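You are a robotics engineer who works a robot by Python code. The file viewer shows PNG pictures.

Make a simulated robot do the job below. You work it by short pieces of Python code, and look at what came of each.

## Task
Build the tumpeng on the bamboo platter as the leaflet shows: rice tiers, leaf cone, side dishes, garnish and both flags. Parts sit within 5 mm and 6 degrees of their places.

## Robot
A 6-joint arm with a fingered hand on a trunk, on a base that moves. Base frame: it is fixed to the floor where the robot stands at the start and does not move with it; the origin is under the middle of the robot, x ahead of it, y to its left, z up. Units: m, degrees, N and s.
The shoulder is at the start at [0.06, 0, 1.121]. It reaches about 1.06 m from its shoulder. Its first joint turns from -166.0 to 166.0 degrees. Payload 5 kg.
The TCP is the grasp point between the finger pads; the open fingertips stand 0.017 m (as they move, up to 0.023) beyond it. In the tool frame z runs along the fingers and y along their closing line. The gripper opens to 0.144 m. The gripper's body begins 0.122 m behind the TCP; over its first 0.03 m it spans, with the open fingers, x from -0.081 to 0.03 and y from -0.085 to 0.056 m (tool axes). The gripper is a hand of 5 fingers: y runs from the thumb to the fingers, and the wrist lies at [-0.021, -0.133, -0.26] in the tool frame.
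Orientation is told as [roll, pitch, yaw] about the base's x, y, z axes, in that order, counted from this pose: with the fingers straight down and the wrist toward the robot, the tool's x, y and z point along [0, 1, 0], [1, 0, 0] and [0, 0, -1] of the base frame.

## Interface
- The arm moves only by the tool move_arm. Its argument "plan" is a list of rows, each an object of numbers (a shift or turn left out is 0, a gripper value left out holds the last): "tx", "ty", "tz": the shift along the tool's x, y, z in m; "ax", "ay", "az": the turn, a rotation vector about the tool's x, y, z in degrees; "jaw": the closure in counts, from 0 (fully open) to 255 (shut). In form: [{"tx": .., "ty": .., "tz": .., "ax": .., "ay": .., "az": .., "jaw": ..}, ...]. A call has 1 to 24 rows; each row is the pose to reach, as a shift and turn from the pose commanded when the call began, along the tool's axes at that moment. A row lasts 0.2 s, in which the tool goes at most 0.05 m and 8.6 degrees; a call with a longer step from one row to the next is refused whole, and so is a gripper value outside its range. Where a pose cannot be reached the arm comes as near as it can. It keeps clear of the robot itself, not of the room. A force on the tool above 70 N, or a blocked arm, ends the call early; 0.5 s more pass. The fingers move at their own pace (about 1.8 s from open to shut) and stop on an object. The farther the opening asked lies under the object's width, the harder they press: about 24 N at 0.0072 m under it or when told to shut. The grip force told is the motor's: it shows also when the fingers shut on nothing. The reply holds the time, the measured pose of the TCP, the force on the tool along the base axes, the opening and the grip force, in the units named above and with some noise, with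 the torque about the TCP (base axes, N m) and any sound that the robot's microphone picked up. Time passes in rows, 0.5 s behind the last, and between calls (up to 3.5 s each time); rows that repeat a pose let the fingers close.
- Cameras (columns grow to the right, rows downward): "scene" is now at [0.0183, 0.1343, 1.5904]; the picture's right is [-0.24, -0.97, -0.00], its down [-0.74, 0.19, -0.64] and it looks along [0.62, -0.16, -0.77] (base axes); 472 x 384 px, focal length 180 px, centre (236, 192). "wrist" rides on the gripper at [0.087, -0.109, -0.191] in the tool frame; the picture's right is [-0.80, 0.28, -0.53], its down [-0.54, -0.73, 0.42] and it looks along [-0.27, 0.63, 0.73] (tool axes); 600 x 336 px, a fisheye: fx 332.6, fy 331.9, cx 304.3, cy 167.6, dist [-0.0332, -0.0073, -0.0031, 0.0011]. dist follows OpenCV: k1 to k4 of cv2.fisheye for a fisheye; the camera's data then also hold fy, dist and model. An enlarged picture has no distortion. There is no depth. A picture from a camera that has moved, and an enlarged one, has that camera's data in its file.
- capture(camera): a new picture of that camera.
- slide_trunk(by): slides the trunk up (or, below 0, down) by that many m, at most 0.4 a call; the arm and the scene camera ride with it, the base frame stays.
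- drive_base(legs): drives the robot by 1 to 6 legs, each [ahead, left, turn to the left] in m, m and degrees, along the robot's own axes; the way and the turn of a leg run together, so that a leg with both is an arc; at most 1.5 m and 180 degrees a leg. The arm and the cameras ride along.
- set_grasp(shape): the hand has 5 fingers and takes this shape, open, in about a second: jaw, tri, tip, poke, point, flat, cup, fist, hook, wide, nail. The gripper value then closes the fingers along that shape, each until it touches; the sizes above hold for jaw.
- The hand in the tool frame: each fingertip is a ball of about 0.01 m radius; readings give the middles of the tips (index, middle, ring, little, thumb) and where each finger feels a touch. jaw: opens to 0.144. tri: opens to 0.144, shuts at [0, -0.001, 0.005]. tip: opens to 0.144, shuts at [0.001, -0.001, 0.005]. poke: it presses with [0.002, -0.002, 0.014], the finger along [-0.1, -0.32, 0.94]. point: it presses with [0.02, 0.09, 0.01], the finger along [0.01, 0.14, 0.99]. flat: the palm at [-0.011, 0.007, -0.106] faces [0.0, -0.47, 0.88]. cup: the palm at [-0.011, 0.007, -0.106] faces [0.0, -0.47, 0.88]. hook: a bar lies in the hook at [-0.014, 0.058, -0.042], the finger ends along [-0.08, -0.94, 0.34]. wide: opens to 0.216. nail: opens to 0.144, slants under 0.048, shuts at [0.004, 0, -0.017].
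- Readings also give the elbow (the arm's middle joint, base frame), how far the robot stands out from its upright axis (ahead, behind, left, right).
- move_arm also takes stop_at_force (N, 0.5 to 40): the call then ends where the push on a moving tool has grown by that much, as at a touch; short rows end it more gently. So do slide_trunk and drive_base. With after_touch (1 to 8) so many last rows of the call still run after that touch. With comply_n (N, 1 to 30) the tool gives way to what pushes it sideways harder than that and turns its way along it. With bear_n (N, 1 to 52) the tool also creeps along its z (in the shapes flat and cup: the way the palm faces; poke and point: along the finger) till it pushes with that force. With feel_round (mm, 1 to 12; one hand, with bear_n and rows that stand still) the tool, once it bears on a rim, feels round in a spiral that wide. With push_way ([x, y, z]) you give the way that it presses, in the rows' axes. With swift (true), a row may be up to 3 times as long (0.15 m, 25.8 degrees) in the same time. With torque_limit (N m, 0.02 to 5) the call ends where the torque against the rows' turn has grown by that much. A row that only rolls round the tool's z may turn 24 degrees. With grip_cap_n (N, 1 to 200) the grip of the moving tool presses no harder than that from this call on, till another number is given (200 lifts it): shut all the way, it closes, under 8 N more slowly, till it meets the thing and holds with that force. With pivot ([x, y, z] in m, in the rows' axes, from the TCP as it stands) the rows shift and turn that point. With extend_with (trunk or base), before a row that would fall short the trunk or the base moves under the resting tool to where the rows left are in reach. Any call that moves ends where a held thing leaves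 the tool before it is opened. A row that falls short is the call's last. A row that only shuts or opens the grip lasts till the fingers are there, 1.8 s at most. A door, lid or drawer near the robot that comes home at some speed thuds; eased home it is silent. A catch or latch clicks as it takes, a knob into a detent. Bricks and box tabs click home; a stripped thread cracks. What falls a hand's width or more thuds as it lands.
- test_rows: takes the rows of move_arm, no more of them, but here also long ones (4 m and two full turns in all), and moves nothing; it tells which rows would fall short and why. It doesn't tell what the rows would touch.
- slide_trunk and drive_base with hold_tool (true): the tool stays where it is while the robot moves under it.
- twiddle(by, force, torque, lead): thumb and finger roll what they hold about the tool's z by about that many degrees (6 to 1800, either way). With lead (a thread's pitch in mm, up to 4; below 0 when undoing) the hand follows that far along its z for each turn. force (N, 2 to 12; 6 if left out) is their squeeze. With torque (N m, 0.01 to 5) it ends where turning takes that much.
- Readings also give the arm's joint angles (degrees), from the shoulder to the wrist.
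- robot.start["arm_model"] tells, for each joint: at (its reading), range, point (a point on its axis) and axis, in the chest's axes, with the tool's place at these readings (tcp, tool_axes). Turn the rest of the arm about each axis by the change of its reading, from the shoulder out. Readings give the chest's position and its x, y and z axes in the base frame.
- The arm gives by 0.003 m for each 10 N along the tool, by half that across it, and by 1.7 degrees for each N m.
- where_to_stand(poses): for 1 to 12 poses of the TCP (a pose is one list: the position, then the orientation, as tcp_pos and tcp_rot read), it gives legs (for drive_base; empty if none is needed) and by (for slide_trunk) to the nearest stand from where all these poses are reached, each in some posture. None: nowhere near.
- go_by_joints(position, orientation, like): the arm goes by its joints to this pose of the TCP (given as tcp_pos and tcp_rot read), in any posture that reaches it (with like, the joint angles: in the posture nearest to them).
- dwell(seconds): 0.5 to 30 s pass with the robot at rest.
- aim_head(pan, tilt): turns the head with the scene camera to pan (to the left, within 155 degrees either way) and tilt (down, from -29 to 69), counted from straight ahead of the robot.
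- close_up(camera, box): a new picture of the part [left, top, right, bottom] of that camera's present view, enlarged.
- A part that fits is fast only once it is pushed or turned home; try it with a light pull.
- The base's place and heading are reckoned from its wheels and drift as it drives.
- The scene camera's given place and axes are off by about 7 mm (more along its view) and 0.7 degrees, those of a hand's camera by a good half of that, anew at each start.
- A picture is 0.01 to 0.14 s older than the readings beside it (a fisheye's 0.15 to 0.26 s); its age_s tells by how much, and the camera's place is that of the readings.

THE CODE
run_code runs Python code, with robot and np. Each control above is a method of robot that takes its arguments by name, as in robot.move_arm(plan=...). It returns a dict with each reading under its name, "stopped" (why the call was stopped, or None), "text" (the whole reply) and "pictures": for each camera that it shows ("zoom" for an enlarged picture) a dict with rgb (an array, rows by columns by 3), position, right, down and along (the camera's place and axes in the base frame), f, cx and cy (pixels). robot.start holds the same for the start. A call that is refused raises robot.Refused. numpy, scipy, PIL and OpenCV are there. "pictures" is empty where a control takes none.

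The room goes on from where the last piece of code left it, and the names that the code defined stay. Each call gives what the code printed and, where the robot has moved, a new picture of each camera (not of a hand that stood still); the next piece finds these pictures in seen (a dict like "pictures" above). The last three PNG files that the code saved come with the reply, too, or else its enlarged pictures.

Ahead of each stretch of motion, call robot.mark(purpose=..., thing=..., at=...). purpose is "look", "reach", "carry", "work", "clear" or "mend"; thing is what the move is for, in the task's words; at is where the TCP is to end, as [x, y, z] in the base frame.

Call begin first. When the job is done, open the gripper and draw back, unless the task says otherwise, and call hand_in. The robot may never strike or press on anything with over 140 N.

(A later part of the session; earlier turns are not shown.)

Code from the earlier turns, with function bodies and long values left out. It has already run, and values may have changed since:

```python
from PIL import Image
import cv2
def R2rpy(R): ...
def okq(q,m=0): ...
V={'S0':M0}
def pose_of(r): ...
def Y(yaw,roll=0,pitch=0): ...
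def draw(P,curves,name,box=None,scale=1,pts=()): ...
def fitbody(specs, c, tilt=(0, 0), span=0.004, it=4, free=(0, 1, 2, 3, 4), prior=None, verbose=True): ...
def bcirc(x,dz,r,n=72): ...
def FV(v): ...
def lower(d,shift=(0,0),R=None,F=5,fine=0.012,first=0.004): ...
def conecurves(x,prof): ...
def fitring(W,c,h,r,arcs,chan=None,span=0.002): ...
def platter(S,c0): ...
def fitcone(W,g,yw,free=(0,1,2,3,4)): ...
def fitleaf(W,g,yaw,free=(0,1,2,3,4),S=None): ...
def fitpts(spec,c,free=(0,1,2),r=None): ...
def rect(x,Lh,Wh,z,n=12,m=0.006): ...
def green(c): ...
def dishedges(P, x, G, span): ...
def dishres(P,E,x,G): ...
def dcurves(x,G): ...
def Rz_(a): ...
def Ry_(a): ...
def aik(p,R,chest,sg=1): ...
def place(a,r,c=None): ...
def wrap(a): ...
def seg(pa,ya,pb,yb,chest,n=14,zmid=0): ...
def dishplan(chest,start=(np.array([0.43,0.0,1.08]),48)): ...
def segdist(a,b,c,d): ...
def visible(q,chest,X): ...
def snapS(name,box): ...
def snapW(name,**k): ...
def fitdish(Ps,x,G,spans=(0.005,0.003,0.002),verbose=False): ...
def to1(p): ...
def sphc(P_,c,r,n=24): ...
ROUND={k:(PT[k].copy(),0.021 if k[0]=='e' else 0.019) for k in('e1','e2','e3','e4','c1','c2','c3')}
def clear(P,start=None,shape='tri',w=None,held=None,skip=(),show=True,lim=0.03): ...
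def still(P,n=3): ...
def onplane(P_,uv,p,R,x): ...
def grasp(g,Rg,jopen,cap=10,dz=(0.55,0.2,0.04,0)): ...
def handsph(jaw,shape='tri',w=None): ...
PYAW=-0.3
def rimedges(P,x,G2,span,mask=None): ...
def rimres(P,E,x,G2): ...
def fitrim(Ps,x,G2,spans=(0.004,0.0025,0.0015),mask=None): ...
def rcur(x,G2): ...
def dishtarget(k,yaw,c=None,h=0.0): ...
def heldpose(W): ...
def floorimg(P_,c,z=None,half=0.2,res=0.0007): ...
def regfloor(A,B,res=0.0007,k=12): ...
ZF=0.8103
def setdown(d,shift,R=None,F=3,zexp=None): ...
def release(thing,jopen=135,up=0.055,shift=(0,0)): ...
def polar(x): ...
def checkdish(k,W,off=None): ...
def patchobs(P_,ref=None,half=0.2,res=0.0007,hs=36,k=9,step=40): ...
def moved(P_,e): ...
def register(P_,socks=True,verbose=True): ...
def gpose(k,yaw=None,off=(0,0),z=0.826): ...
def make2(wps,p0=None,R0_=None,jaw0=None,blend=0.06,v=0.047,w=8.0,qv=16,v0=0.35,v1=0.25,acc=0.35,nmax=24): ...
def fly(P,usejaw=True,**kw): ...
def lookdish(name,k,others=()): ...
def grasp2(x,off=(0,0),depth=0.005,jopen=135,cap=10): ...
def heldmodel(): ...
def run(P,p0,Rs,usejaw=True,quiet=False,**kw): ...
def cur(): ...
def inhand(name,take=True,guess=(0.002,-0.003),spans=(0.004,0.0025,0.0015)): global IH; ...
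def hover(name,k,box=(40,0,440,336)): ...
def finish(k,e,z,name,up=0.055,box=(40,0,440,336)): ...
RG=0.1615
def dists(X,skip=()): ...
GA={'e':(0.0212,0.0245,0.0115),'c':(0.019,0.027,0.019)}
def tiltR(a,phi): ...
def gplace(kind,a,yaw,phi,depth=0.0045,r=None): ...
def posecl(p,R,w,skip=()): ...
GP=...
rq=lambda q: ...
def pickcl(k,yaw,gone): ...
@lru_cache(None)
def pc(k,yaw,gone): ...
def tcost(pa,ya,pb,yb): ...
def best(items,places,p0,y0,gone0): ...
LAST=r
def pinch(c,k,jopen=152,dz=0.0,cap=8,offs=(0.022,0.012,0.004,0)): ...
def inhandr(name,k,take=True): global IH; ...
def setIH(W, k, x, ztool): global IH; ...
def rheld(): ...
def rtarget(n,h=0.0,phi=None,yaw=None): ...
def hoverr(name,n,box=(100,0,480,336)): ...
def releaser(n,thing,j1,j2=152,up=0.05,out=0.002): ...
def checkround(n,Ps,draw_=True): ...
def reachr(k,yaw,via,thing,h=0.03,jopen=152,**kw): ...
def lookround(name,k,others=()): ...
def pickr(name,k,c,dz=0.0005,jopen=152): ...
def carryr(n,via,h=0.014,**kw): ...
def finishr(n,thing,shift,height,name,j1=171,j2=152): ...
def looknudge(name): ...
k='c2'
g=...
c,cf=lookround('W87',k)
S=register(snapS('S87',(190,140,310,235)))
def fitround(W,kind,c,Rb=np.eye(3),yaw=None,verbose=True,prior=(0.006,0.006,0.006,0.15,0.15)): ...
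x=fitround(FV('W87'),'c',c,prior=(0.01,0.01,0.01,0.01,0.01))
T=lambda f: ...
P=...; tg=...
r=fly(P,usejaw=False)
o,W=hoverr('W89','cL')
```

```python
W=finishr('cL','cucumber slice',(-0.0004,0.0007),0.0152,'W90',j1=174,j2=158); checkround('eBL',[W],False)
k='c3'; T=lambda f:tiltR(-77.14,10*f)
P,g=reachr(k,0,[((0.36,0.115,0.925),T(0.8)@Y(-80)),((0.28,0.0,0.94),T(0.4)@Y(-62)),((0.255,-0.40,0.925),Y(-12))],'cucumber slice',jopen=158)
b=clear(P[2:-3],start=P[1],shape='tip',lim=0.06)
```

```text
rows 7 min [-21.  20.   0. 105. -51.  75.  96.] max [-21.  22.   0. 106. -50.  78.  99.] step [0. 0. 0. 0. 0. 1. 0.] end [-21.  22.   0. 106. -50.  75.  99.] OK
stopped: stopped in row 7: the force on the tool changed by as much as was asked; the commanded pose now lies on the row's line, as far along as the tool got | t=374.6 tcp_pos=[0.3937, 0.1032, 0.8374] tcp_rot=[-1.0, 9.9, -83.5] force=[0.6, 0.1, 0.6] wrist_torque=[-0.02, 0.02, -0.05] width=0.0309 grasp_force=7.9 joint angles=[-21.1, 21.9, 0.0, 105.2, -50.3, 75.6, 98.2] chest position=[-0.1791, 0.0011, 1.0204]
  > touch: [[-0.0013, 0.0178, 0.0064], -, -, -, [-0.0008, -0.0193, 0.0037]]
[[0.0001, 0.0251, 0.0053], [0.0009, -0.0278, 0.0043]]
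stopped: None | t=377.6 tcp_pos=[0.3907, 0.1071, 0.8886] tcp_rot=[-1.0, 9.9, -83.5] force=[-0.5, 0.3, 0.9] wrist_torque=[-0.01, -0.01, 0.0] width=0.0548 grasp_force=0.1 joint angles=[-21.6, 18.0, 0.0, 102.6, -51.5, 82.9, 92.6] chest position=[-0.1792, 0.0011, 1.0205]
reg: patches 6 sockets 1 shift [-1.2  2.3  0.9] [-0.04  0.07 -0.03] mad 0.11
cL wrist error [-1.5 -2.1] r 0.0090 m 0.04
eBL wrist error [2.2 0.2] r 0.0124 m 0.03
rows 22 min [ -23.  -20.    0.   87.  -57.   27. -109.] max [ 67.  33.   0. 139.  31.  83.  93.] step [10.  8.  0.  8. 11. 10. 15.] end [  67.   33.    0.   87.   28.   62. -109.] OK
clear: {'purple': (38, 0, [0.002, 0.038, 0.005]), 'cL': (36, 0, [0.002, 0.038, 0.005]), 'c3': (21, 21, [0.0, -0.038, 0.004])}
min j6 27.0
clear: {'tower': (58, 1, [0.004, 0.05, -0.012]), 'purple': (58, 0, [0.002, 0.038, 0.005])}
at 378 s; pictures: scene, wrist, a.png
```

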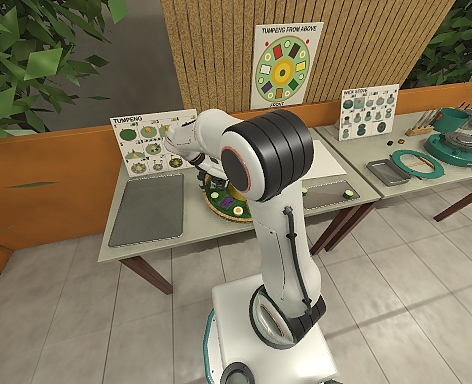

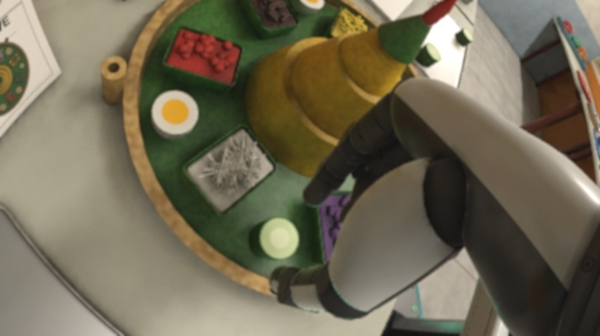

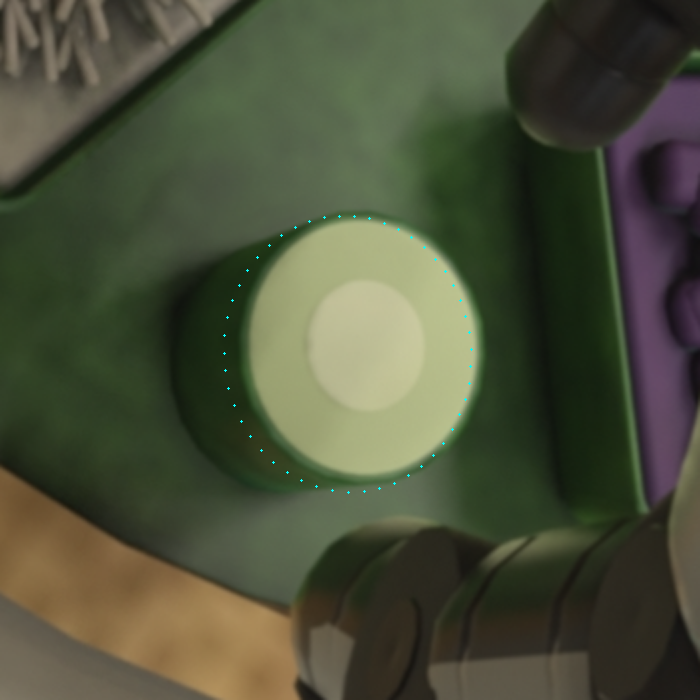

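```python
robot.mark(purpose='reach',thing='cucumber slice',at=g.tolist())
r=fly(P); c,cf=lookround('W91',k)
```

```text
stopped: None | t=383.6 tcp_pos=[0.2532, -0.5308, 0.8597] tcp_rot=[0.0, -0.1, 0.0] force=[0.3, -0.7, -0.4] wrist_torque=[-0.03, 0.0, 0.0] width=0.0548 grasp_force=0.1 joint angles=[66.5, 33.2, 0.0, 87.3, 27.9, 61.1, -109.0] chest position=[-0.1805, -0.0013, 1.0201]
body [ 0.2513 -0.5305  0.8332] tilt [-0.15  0.23] mad 0.07
c3 plane [ 2.5 -0.5  0. ] r 0.00900 m 0.04 free [1.5 0.4 1.8] in tool [-0.0005 -0.001   0.0283] [ 0.0003 -0.002   0.0265]
at 384 s; pictures: scene, wrist, a.png
```

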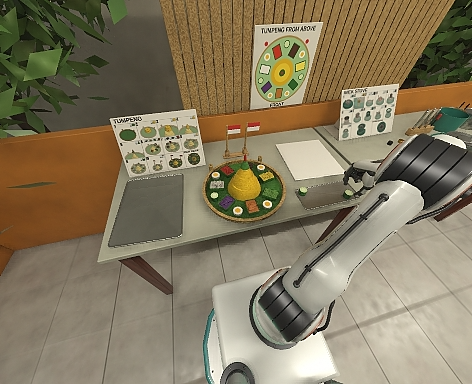

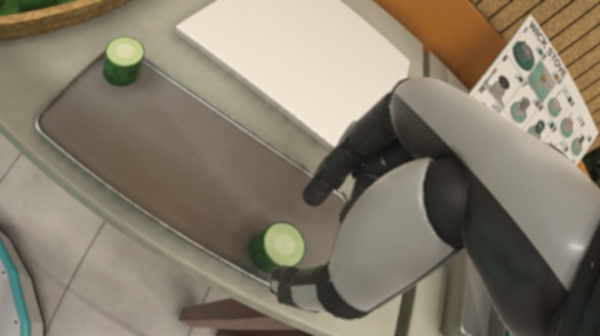

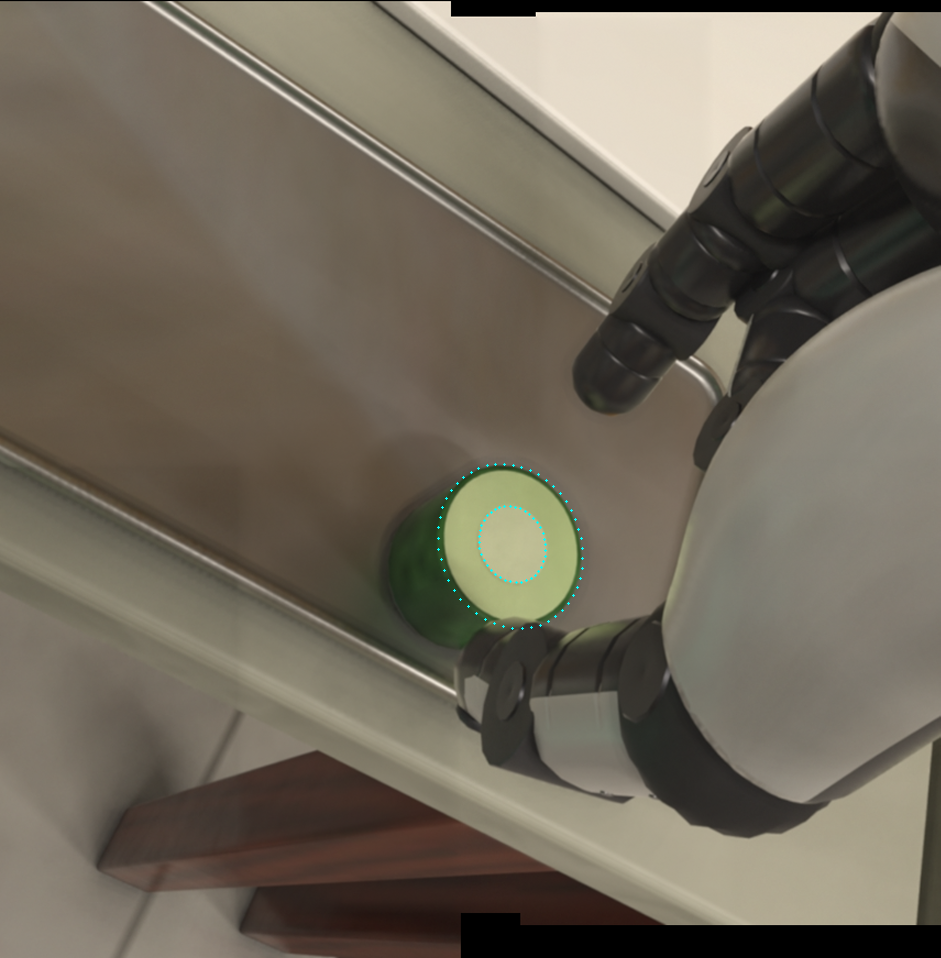

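```python
S=snapS('S91',(190,110,310,235))
pickr('W92',k,(c+cf)/2,dz=0.0,jopen=158)
GP['cR']=('c',77.14,71,10); T=lambda f:tiltR(77.14,10*f)
P,tg=carryr('cR',[lambda t:(t+[-0.015,-0.04,0.06],T(0.8)@Y(62))],blend=0.06,v=0.046)
```

```text
rows 6 min [  66.   33.    0.   87.   28.   59. -111.] max [  67.   35.    0.   88.   30.   61. -109.] step [0. 1. 0. 0. 1. 1. 1.] end [  67.   35.    0.   88.   30.   59. -111.] OK
clear: {}
stopped: None | t=386.6 tcp_pos=[0.2506, -0.5316, 0.8329] tcp_rot=[0.0, -0.1, 0.0] force=[-1.0, 0.4, 0.3] wrist_torque=[-0.01, 0.0, -0.01] width=0.0345 grasp_force=7.7 joint angles=[66.8, 35.0, 0.0, 88.3, 30.2, 58.9, -111.1] chest position=[-0.1805, -0.0013, 1.0201]
  > touch: [[0.0008, 0.0198, 0.0043], -, -, -, [-0.001, -0.0172, 0.0043]]
[[-0.0001, 0.0279, 0.0048], [-0.012, -0.0052, -0.078], [-0.0001, -0.0257, 0.0041]]
body [ 0.2535 -0.5313  0.8324] tilt [-0.08  0.53] mad 0.09
plane [-0.0003  0.0037  0.0015] r 0.00896 free [0.0003 0.0029 0.0005]
in tool [0.0001 0.0032 0.001 ]
at place {'rim': 5.4, 'yellow': 13.2, 'green': 12.9}
rows 14 min [  31.   24.    0.   87.    5.   59. -138.] max [  67.   35.    0.   92.   30.   84. -109.] step [4. 3. 0. 2. 3. 4. 4.] end [  31.   28.    0.   92.    7.   79. -138.] OK
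min j6 59.0
clear: {'rim': (17, 13, [0.0, -0.013, 0.025]), 'green': (22, 13, [0.003, 0.035, -0.006]), 'yellow': (22, 13, [0.003, 0.031, -0.001]), 'tower': (35, 13, [0.006, 0.046, -0.035])}
at 387 s; pictures: scene, wrist, a.png
```

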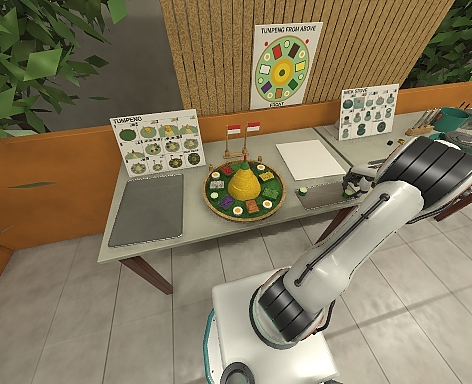

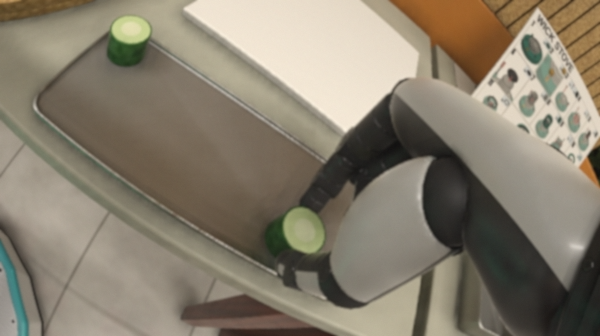

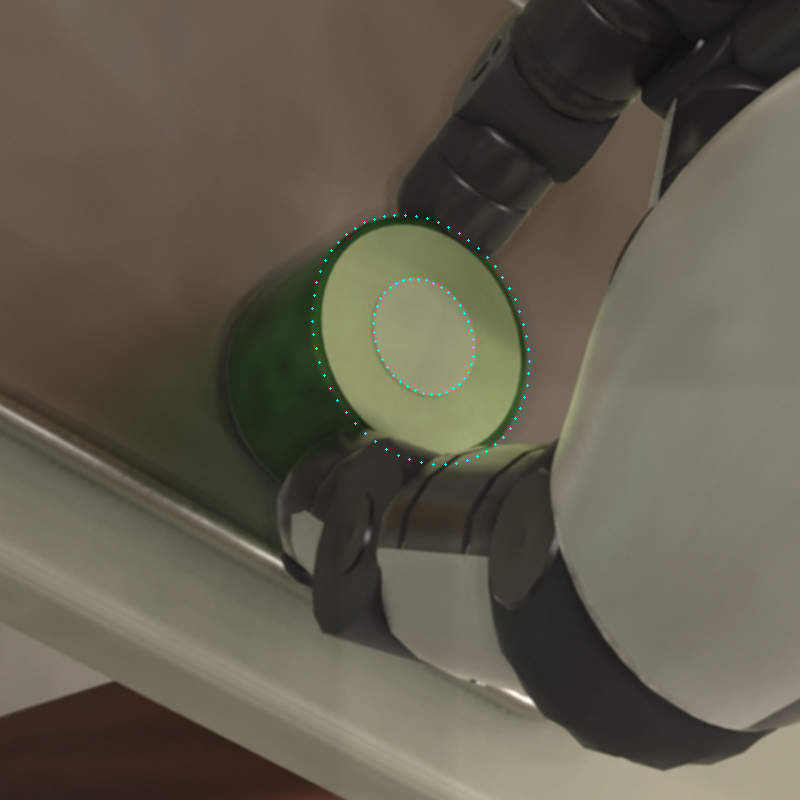

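```python
import inspect
robot.mark(purpose='carry',thing='cucumber slice',at=(tg-[0,0,0.014]).tolist())
r=fly(P,usejaw=False)
o,W=hoverr('W93','cR')
```

```text
stopped: None | t=390.5 tcp_pos=[0.3872, -0.2068, 0.8572] tcp_rot=[-0.9, 10.0, 71.3] force=[-0.2, 0.1, -0.8] wrist_torque=[0.0, -0.03, 0.02] width=0.0344 grasp_force=7.8 joint angles=[30.5, 28.3, 0.0, 92.5, 6.4, 79.4, -138.1] chest position=[-0.1784, -0.0021, 1.0194]
  > touch: [[0.0009, 0.0214, 0.0054], -, -, -, [-0.0021, -0.0177, 0.0039]]
reg: patches 4 sockets 2 shift [-2.   0.7  1.8] [-0.09 -0.01 -0.12] mad 0.07
body [ 0.3877 -0.2039  0.856 ] tilt [-10.29   2.38] mad 0.08
rigid to go [1.3 0.3] height 15.1 axis [0.045 0.174 0.984]
ray+tilt to go [1.1 0.4] height 15.1 axis [0.041 0.179 0.983]
free to go [1.3 0.5] height 15.6 axis [0.041 0.179 0.983]
at 391 s; pictures: scene, wrist, a.png
```

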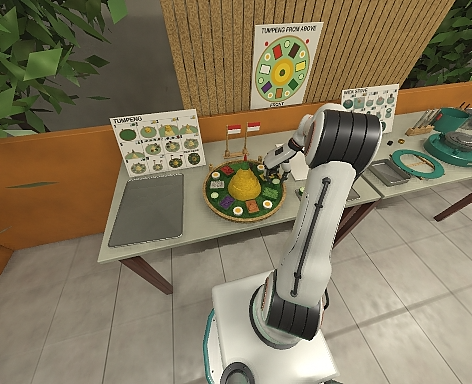

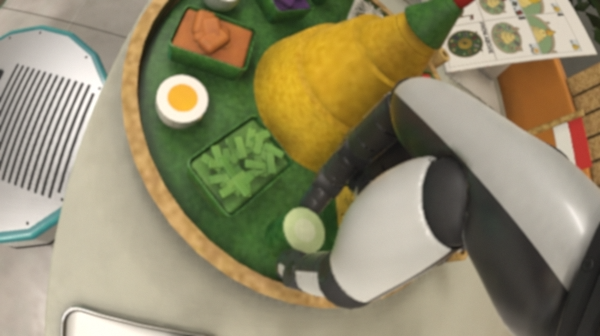

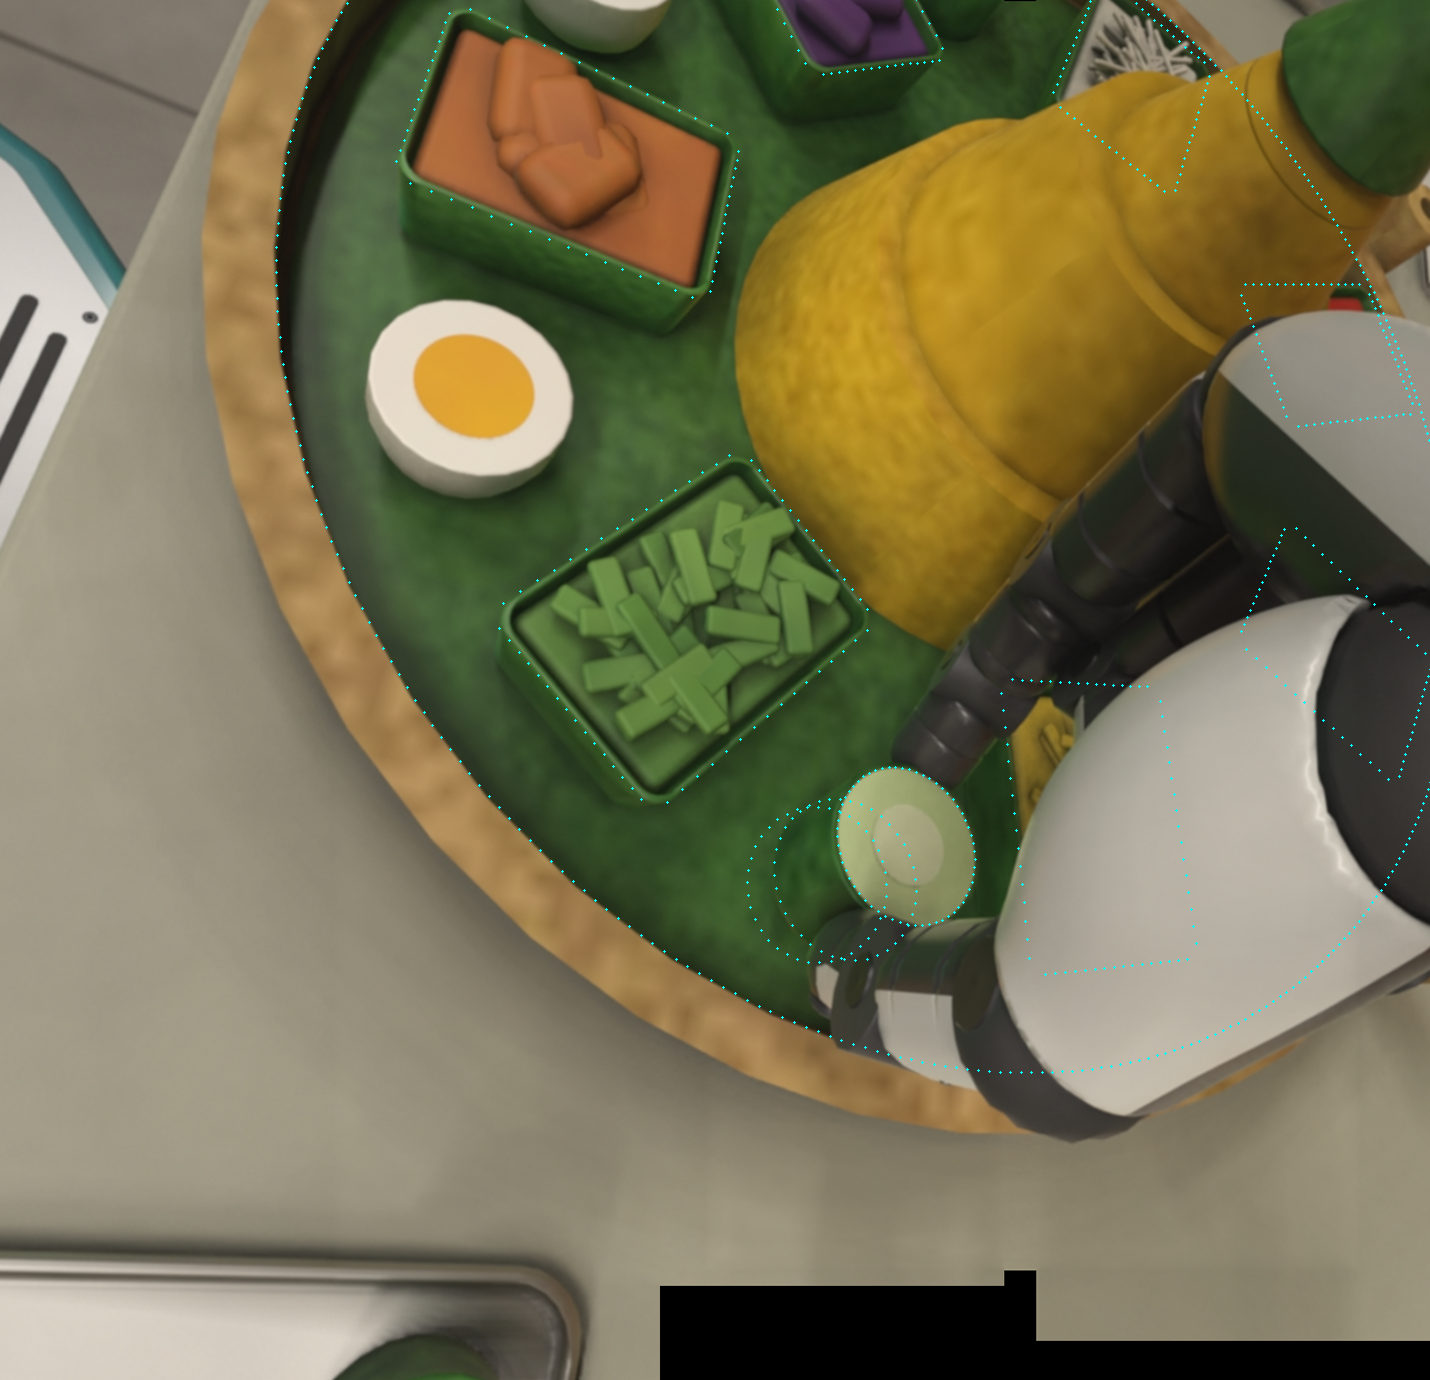

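```python
W=finishr('cR','cucumber slice',(0.0004,-0.0018),0.0152,'W94',j1=174,j2=158)
```

```text
rows 7 min [  30.   28.    0.   92.    6.   77. -139.] max [  31.   30.    0.   93.    8.   79. -138.] step [0. 0. 0. 0. 0. 1. 0.] end [  31.   30.    0.   93.    8.   77. -139.] OK
stopped: stopped in row 6: the force on the tool changed by as much as was asked; the commanded pose now lies on the row's line, as far along as the tool got | t=392.3 tcp_pos=[0.3869, -0.2072, 0.8422] tcp_rot=[-0.9, 9.9, 71.3] force=[-0.2, -0.8, -1.1] wrist_torque=[0.02, 0.03, 0.0] width=0.0351 grasp_force=7.9 joint angles=[30.7, 29.4, 0.0, 92.9, 7.3, 77.8, -138.5] chest position=[-0.1783, -0.0022, 1.0193]
  > touch: [[0.001, 0.0203, 0.0053], -, -, -, [-0.0001, -0.0163, 0.0047]]
[[-0.0001, 0.0279, 0.0048], [0.0008, -0.0263, 0.0036]]
stopped: None | t=395.0 tcp_pos=[0.3862, -0.2137, 0.8925] tcp_rot=[-0.9, 9.9, 71.3] force=[1.4, -0.3, 0.8] wrist_torque=[0.0, 0.02, 0.0] width=0.0536 grasp_force=0.1 joint angles=[31.2, 26.3, 0.0, 90.0, 3.5, 84.8, -138.4] chest position=[-0.1784, -0.0022, 1.0194]
reg: patches 4 sockets 1 shift [-0.4  0.5  0.4] [ 0.06 -0.01 -0.1 ] mad 0.06
cR wrist error [0.2 2.4] r 0.0089 m 0.07
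at 395 s; pictures: scene, wrist, a.png
```

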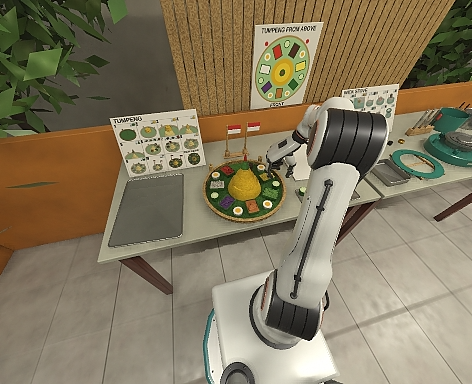

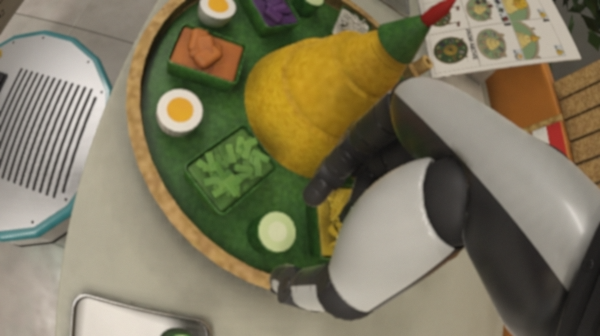

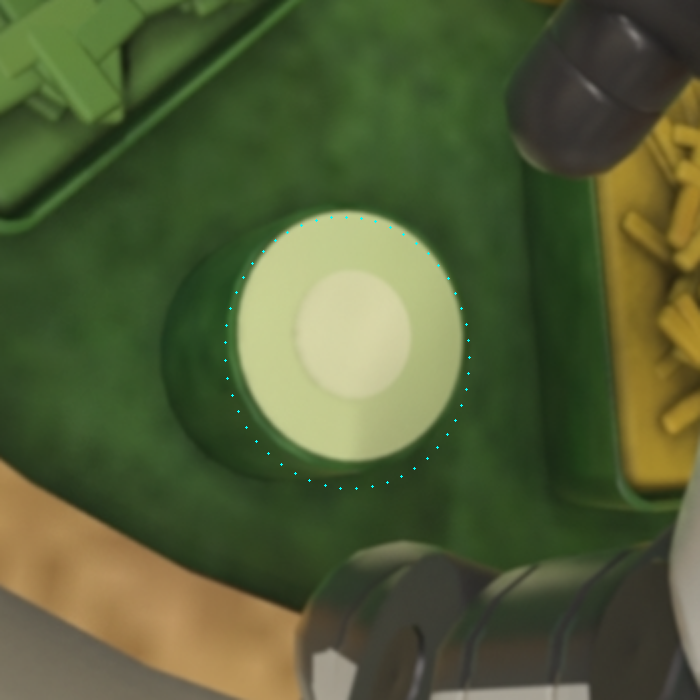

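```python
print(ROUND['c1'],{k:v[0].round(4) for k,v in ROUND.items()}); print(GA,IH)
p0,Rs=cur()
for yaw in (50,35,20):
    P,g=reachr('c1',yaw,[(p0+[-0.01,-0.02,0.03],None)],'cucumber slice',jopen=158); print(yaw,len(P))
```

```text
(array([ 0.321 , -0.3264,  0.8315]), 0.019) {'c1': array([ 0.321 , -0.3264,  0.8315]), 'eFR': array([ 0.281 , -0.1215,  0.835 ]), 'eFL': array([0.2798, 0.0187, 0.835 ]), 'eBR': array([ 0.5266, -0.1763,  0.835 ]), 'eBL': array([0.5282, 0.0747, 0.835 ]), 'cL': array([0.388 , 0.1043, 0.8373]), 'cR': array([ 0.388 , -0.2061,  0.8373])}
{'e': (0.0212, 0.0247, 0.014), 'c': (0.019, 0.027, 0.019)} {'k': 'c3', 'cam': (array([0.0006, 0.0457, 0.2385]), array([[ 0.2889, -0.7972,  0.5302],
       [-0.7251, -0.5438, -0.4226],
       [ 0.6252, -0.2623, -0.7351]])), 'tool': (array([0.0001, 0.0032, 0.001 ]), array([[ 0.    ,  1.    ,  0.    ],
       [ 1.    ,  0.    ,  0.0017],
       [ 0.0017,  0.    , -1.    ]]))}
rows 7 min [  31.   25.    0.   89.    3.   83. -142.] max [  50.   29.    0.   93.   15.   88. -138.] step [5. 1. 0. 1. 3. 2. 1.] end [  50.   29.    0.   93.   15.   83. -142.] OK
clear: {'cR': (37, 0, [0.002, 0.038, 0.005]), 'c1': (21, 6, [0.0, -0.038, 0.004])}
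min j6 83.0
50 7
rows 9 min [  31.   22.    0.   90.    3.   71. -139.] max [  51.   26.    0.  101.   24.   87. -129.] step [3. 1. 0. 2. 4. 3. 2.] end [  51.   24.    0.  101.   24.   71. -130.] OK
clear: {'cR': (37, 0, [0.002, 0.038, 0.005]), 'c1': (21, 8, [0.0, -0.038, 0.004])}
min j6 71.0
35 9
rows 10 min [  31.   18.    0.   90.    3.   58. -139.] max [  51.   26.    0.  108.   32.   87. -117.] step [3. 1. 0. 3. 4. 4. 4.] end [  51.   20.    0.  108.   32.   58. -117.] OK
clear: {'cR': (38, 0, [0.002, 0.038, 0.005]), 'c1': (21, 9, [0.0, -0.038, 0.004])}
min j6 58.0
20 10
at 395 s; pictures: none, as the robot has not moved
```

```python
P,g=reachr('c1',45,[(p0+[-0.01,-0.02,0.03],None)],'cucumber slice',jopen=158)
robot.mark(purpose='reach',thing='cucumber slice',at=g.tolist())
r=fly(P)
c,cf=lookround('W95','c1')
```

```text
rows 7 min [  31.   25.    0.   90.    3.   79. -140.] max [  50.   28.    0.   96.   18.   88. -137.] step [5. 1. 0. 2. 4. 2. 1.] end [  50.   28.    0.   96.   18.   79. -138.] OK
clear: {'cR': (38, 0, [0.002, 0.038, 0.005]), 'c1': (21, 6, [0.0, -0.038, 0.004])}
min j6 79.0
stopped: None | t=397.0 tcp_pos=[0.319, -0.3247, 0.8606] tcp_rot=[0.1, 0.1, 44.7] force=[-0.3, -0.7, 0.0] wrist_torque=[-0.02, -0.01, 0.0] width=0.0536 grasp_force=0.1 joint angles=[50.3, 27.6, 0.0, 95.8, 18.2, 78.9, -137.5] chest position=[-0.1787, -0.0026, 1.0194]
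body [ 0.3207 -0.3244  0.8318] tilt [-0.01  0.36] mad 0.07
c1 plane [-0.   2.1  0. ] r 0.00894 m 0.04 free [-0.3  2.   0.3] in tool [-0.0012  0.0017  0.0291] [-0.001   0.0014  0.0288]
at 397 s; pictures: scene, wrist, a.png
```

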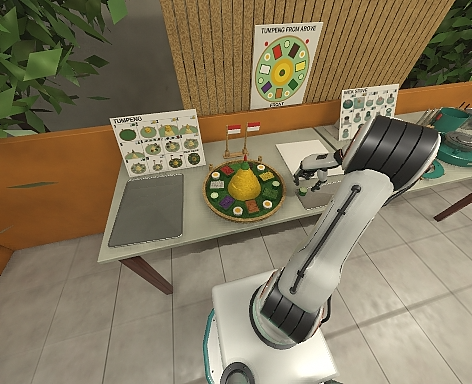

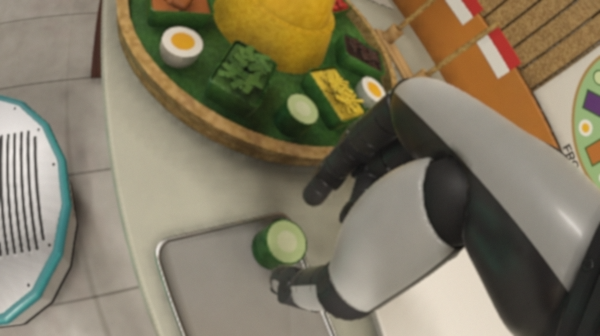

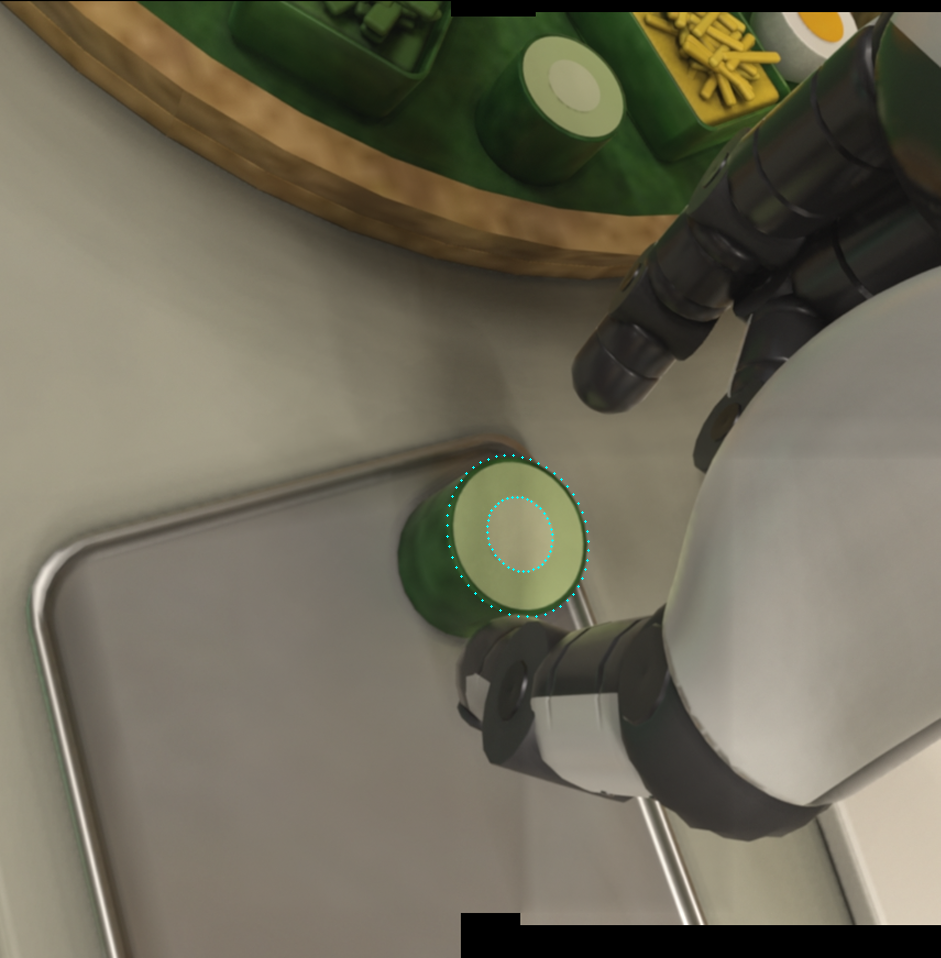

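```python
pickr('W96','c1',(c+cf)/2,dz=0,jopen=158)
print(IH['tool'][0])
P,tg=carryr('cB',[(np.array([0.45,-0.30,0.95]),Y(35)),(np.array([0.57,-0.16,0.96]),tiltR(180,5)@Y(20))]); print(tg,len(P))
```

```text
rows 6 min [  50.   28.    0.   96.   18.   76. -139.] max [  50.   30.    0.   97.   20.   79. -138.] step [0. 1. 0. 1. 1. 1. 1.] end [  50.   30.    0.   97.   20.   76. -139.] OK
clear: {}
stopped: None | t=399.6 tcp_pos=[0.322, -0.3262, 0.8336] tcp_rot=[0.1, 0.1, 44.7] force=[-0.4, 0.2, 0.3] wrist_torque=[0.01, -0.02, 0.0] width=0.0333 grasp_force=7.7 joint angles=[50.1, 30.2, 0.0, 96.2, 20.3, 76.0, -138.5] chest position=[-0.1787, -0.0026, 1.0194]
  > touch: [[0.0008, 0.0182, 0.0058], -, -, -, [0.0001, -0.0213, 0.0036]]
[[0.0002, 0.0241, 0.0058], [-0.012, -0.0058, -0.0734], [0.0, -0.0278, 0.0042]]
body [ 0.3215 -0.3264  0.8319] tilt [ 0.55 -0.83] mad 0.07
plane [-0.0001 -0.0002  0.0021] r 0.00901 free [ 0.0002 -0.0005  0.0017]
in tool [ 0.0001 -0.0004  0.0019]
[ 0.0001 -0.0004  0.0019]
at place {'tower': 21.3, 'rim': 5.0, 'brown': 5.5, 'red': 23.8}
rows 14 min [  11.   26.    0.   82.   17.   23. -138.] max [ 50.  30.   0.  98.  48.  81. -74.] step [5. 2. 0. 5. 4. 8. 8.] end [ 11.  28.   0.  98.  48.  23. -79.] OK
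min j6 23.0
clear: {'brown': (14, 13, [0.0, -0.027, 0.004]), 'tower': (27, 13, [0.092, -0.119, -0.203]), 'rim': (17, 13, [-0.002, 0.015, 0.026]), 'red': (24, 13, [0.016, -0.003, 0.026])}
[ 0.5828 -0.052   0.8553] 14
at 400 s; pictures: scene, wrist, a.png
```

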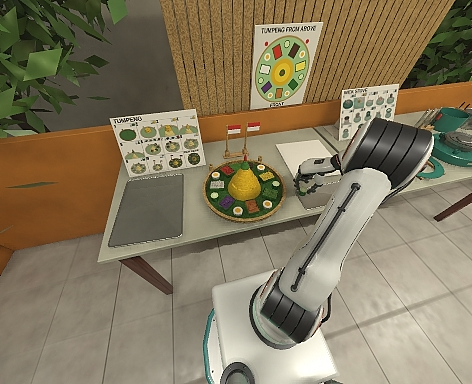

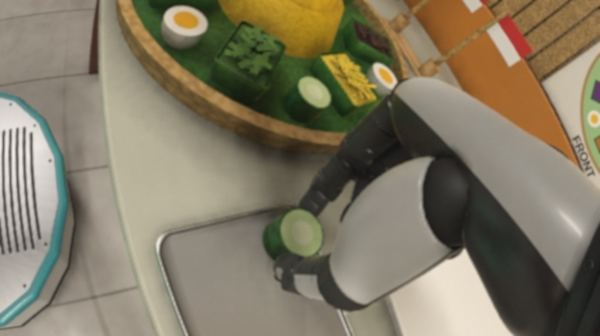

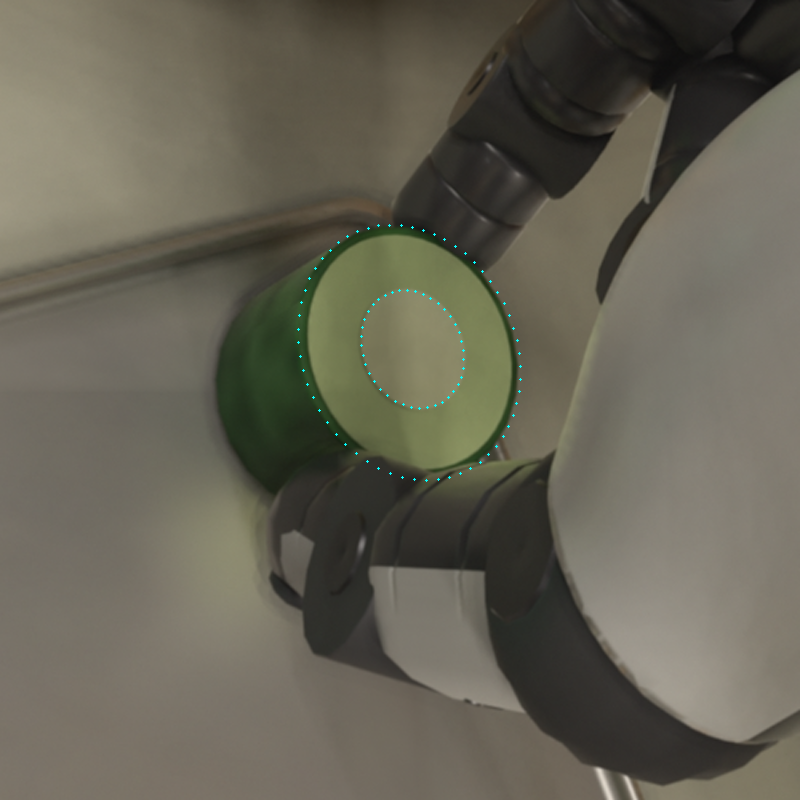

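```python
print(LAST['elbow'] if 'elbow' in LAST else LAST.keys())
p_,R_=rtarget('cB'); print(p_+R_@[-0.021,-0.133,-0.26], p_+R_@[0.087,-0.109,-0.191])
S=snapS('S96',(280,100,420,230)); Image.fromarray(S['rgb']).save('a.png')
```

```text
[0.0158, -0.1618, 1.3046]
[ 0.429  -0.1066  1.0844] [0.4327 0.0039 1.0153]
at 400 s; pictures: a.png
```

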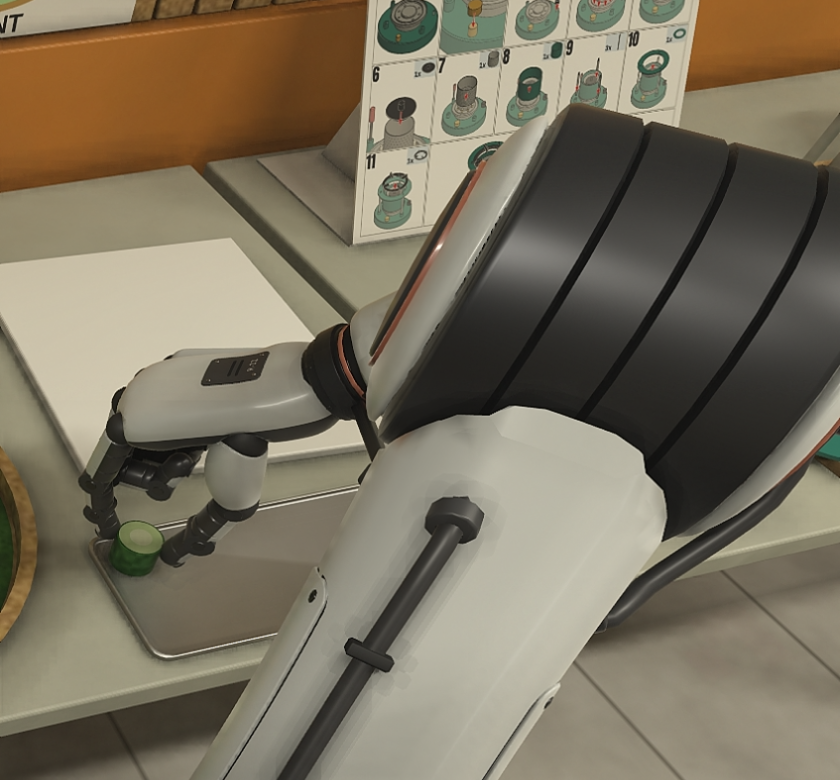

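```python
ims=[]
for k in ['S4','S5','S6','S7','S8','S10','S11','S17','S18','S20','S21','S22','S23','S24','S26','S27','S28','S29','S32','S33','S34','S35','S36','S37','S38','S40','S45','S60','S65','S67','S68','S69','S71','S78','S83','S87','S91','S0','S1','S96']:
    im=V[k]['rgb']; s=250/max(im.shape[:2]); t=cv2.resize(im,None,fx=s,fy=s,interpolation=cv2.INTER_AREA); c_=np.zeros((250,250,3),np.uint8); c_[:t.shape[0],:t.shape[1]]=t[:250,:250]; cv2.putText(c_,k,(3,20),0,0.7,(255,255,0),2); ims.append(c_)
Image.fromarray(np.vstack([np.hstack(ims[i:i+8]) for i in range(0,40,8)])).save('a.png')
```

```text
at 400 s; pictures: a.png
```

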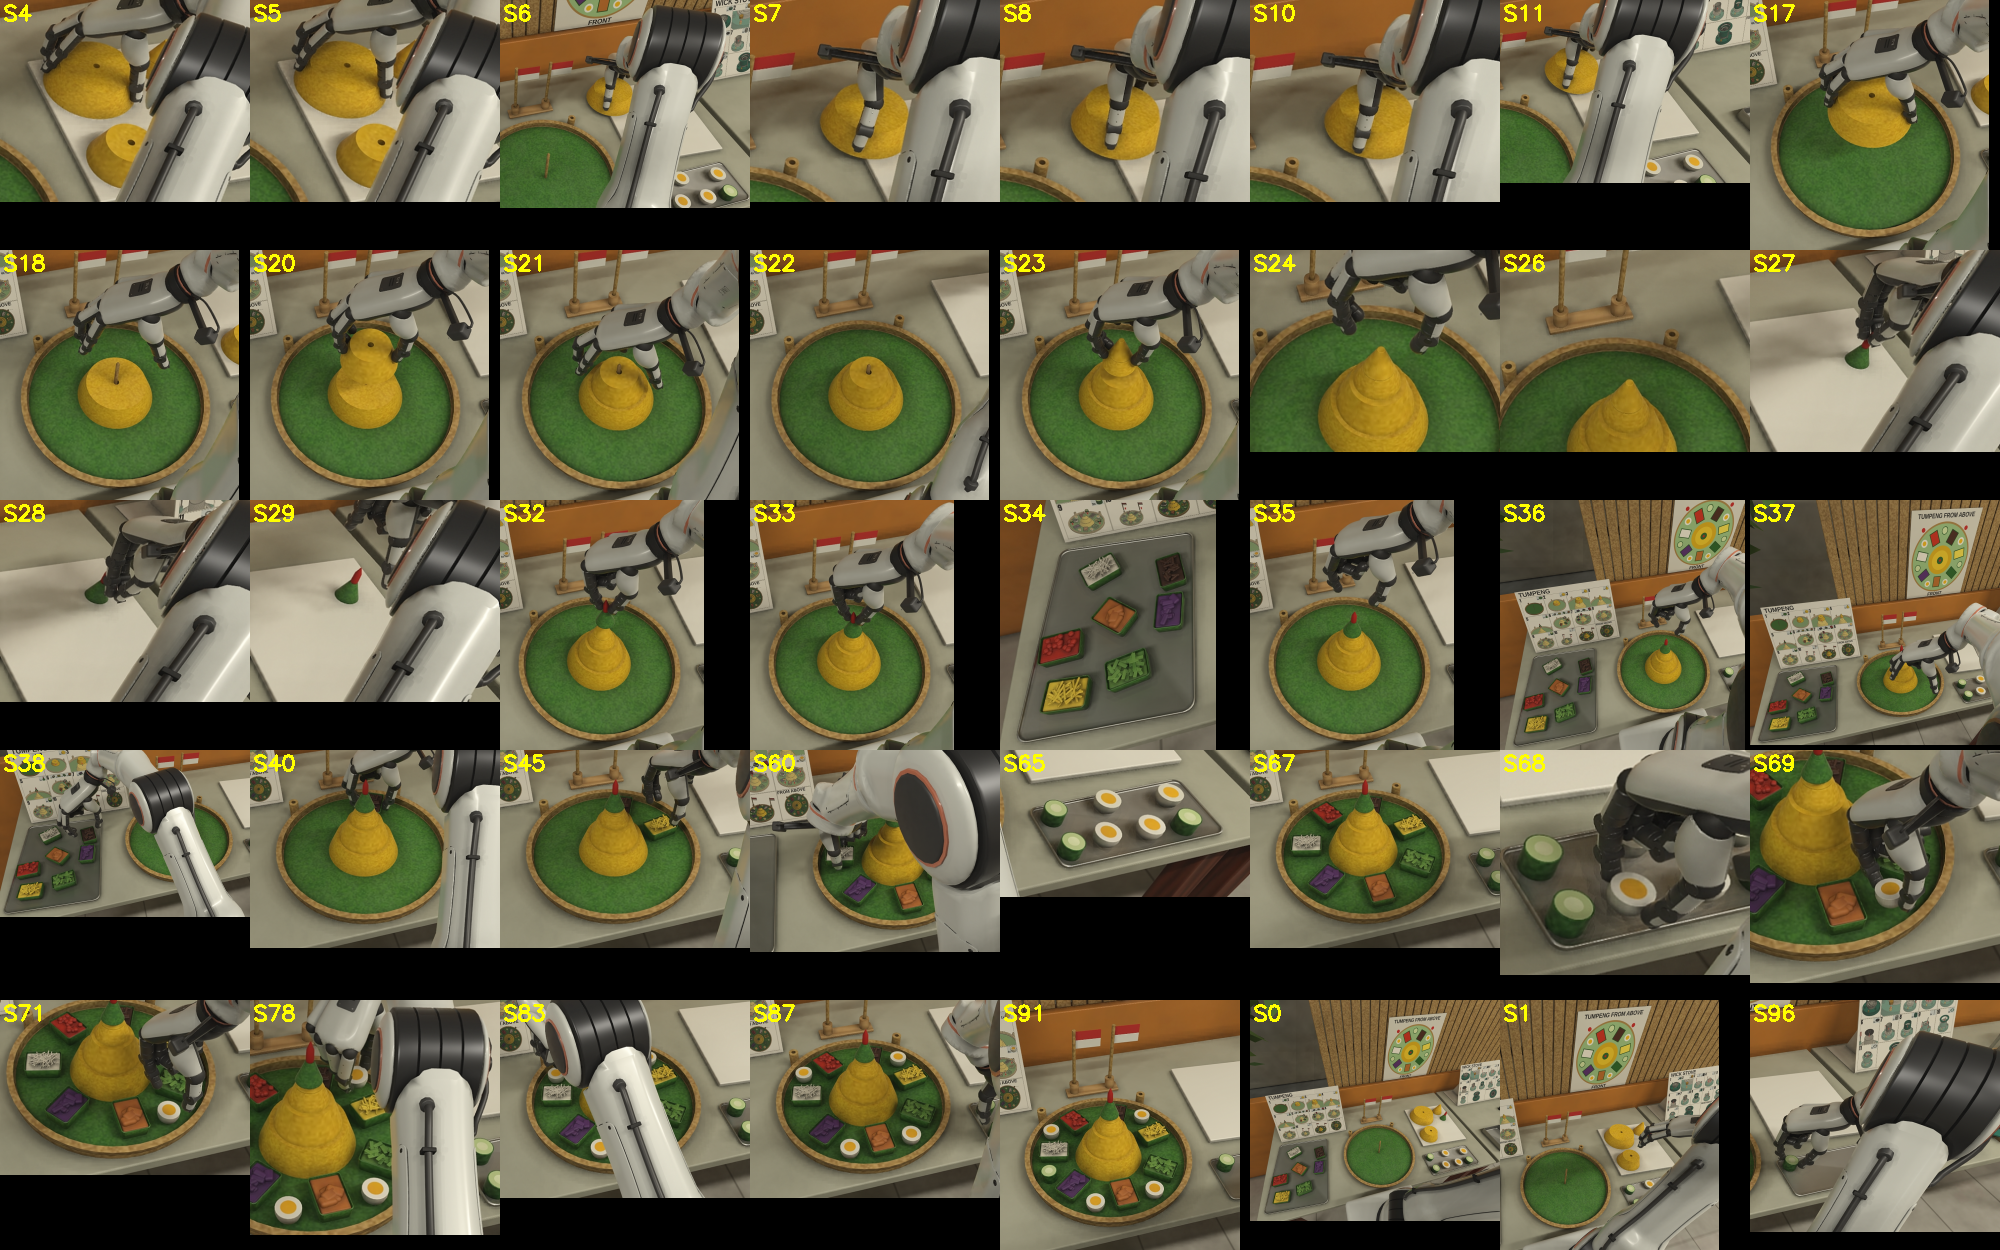

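```python
a_=V['S7']['rgb']; b_=V['S20']['rgb']; print(a_.shape,b_.shape)
h=700; Image.fromarray(np.hstack([cv2.resize(i,None,fx=h/i.shape[0],fy=h/i.shape[0]) for i in(a_,b_)])).save('a.png')
_handsph=handsph
def handsph(jaw,shape='tri',w=None):
    H=_handsph(jaw,shape,w); B=[[*(np.array([-0.021,-0.105,-0.21])*(1-t)+np.array([0.092,-0.119,-0.203])*t),0.022] for t in np.linspace(0,1,7)]
    B+=[[-0.021,-0.105,-0.225,0.048]]
    return np.vstack([H,B])
w=2*GA['c'][0]-0.005; res=[]
ch=np.array(LAST['chest position'])
for yaw in range(-180,180,5):
    for phi in(-12,-8,-4,0,4,8,12):
        for sd in (0,):
            p_,R_=rtarget('cB',phi=phi,yaw=yaw); D=posecl(p_,R_,w+0.008); q=aik(p_,R_,ch)
            big=min(D['tower'],D['fL'],D['fR']); sm=min(v for k,v in D.items() if k not in('tower','fL','fR'))
            if q is not None and big>0.012 and sm>0.002: res.append((yaw,phi,round(big*1e3),round(sm*1e3,1),min(D,key=D.get),okq(q,0.5),q.round().tolist()))
for x in res: print(x)
```

```text
(378, 468, 3) (690, 660, 3)
(-30, 4, 15, np.float64(2.8), 'rim', True, [0.0, 29.0, 0.0, 98.0, -56.0, 27.0, 65.0])
at 400 s; pictures: a.png
```

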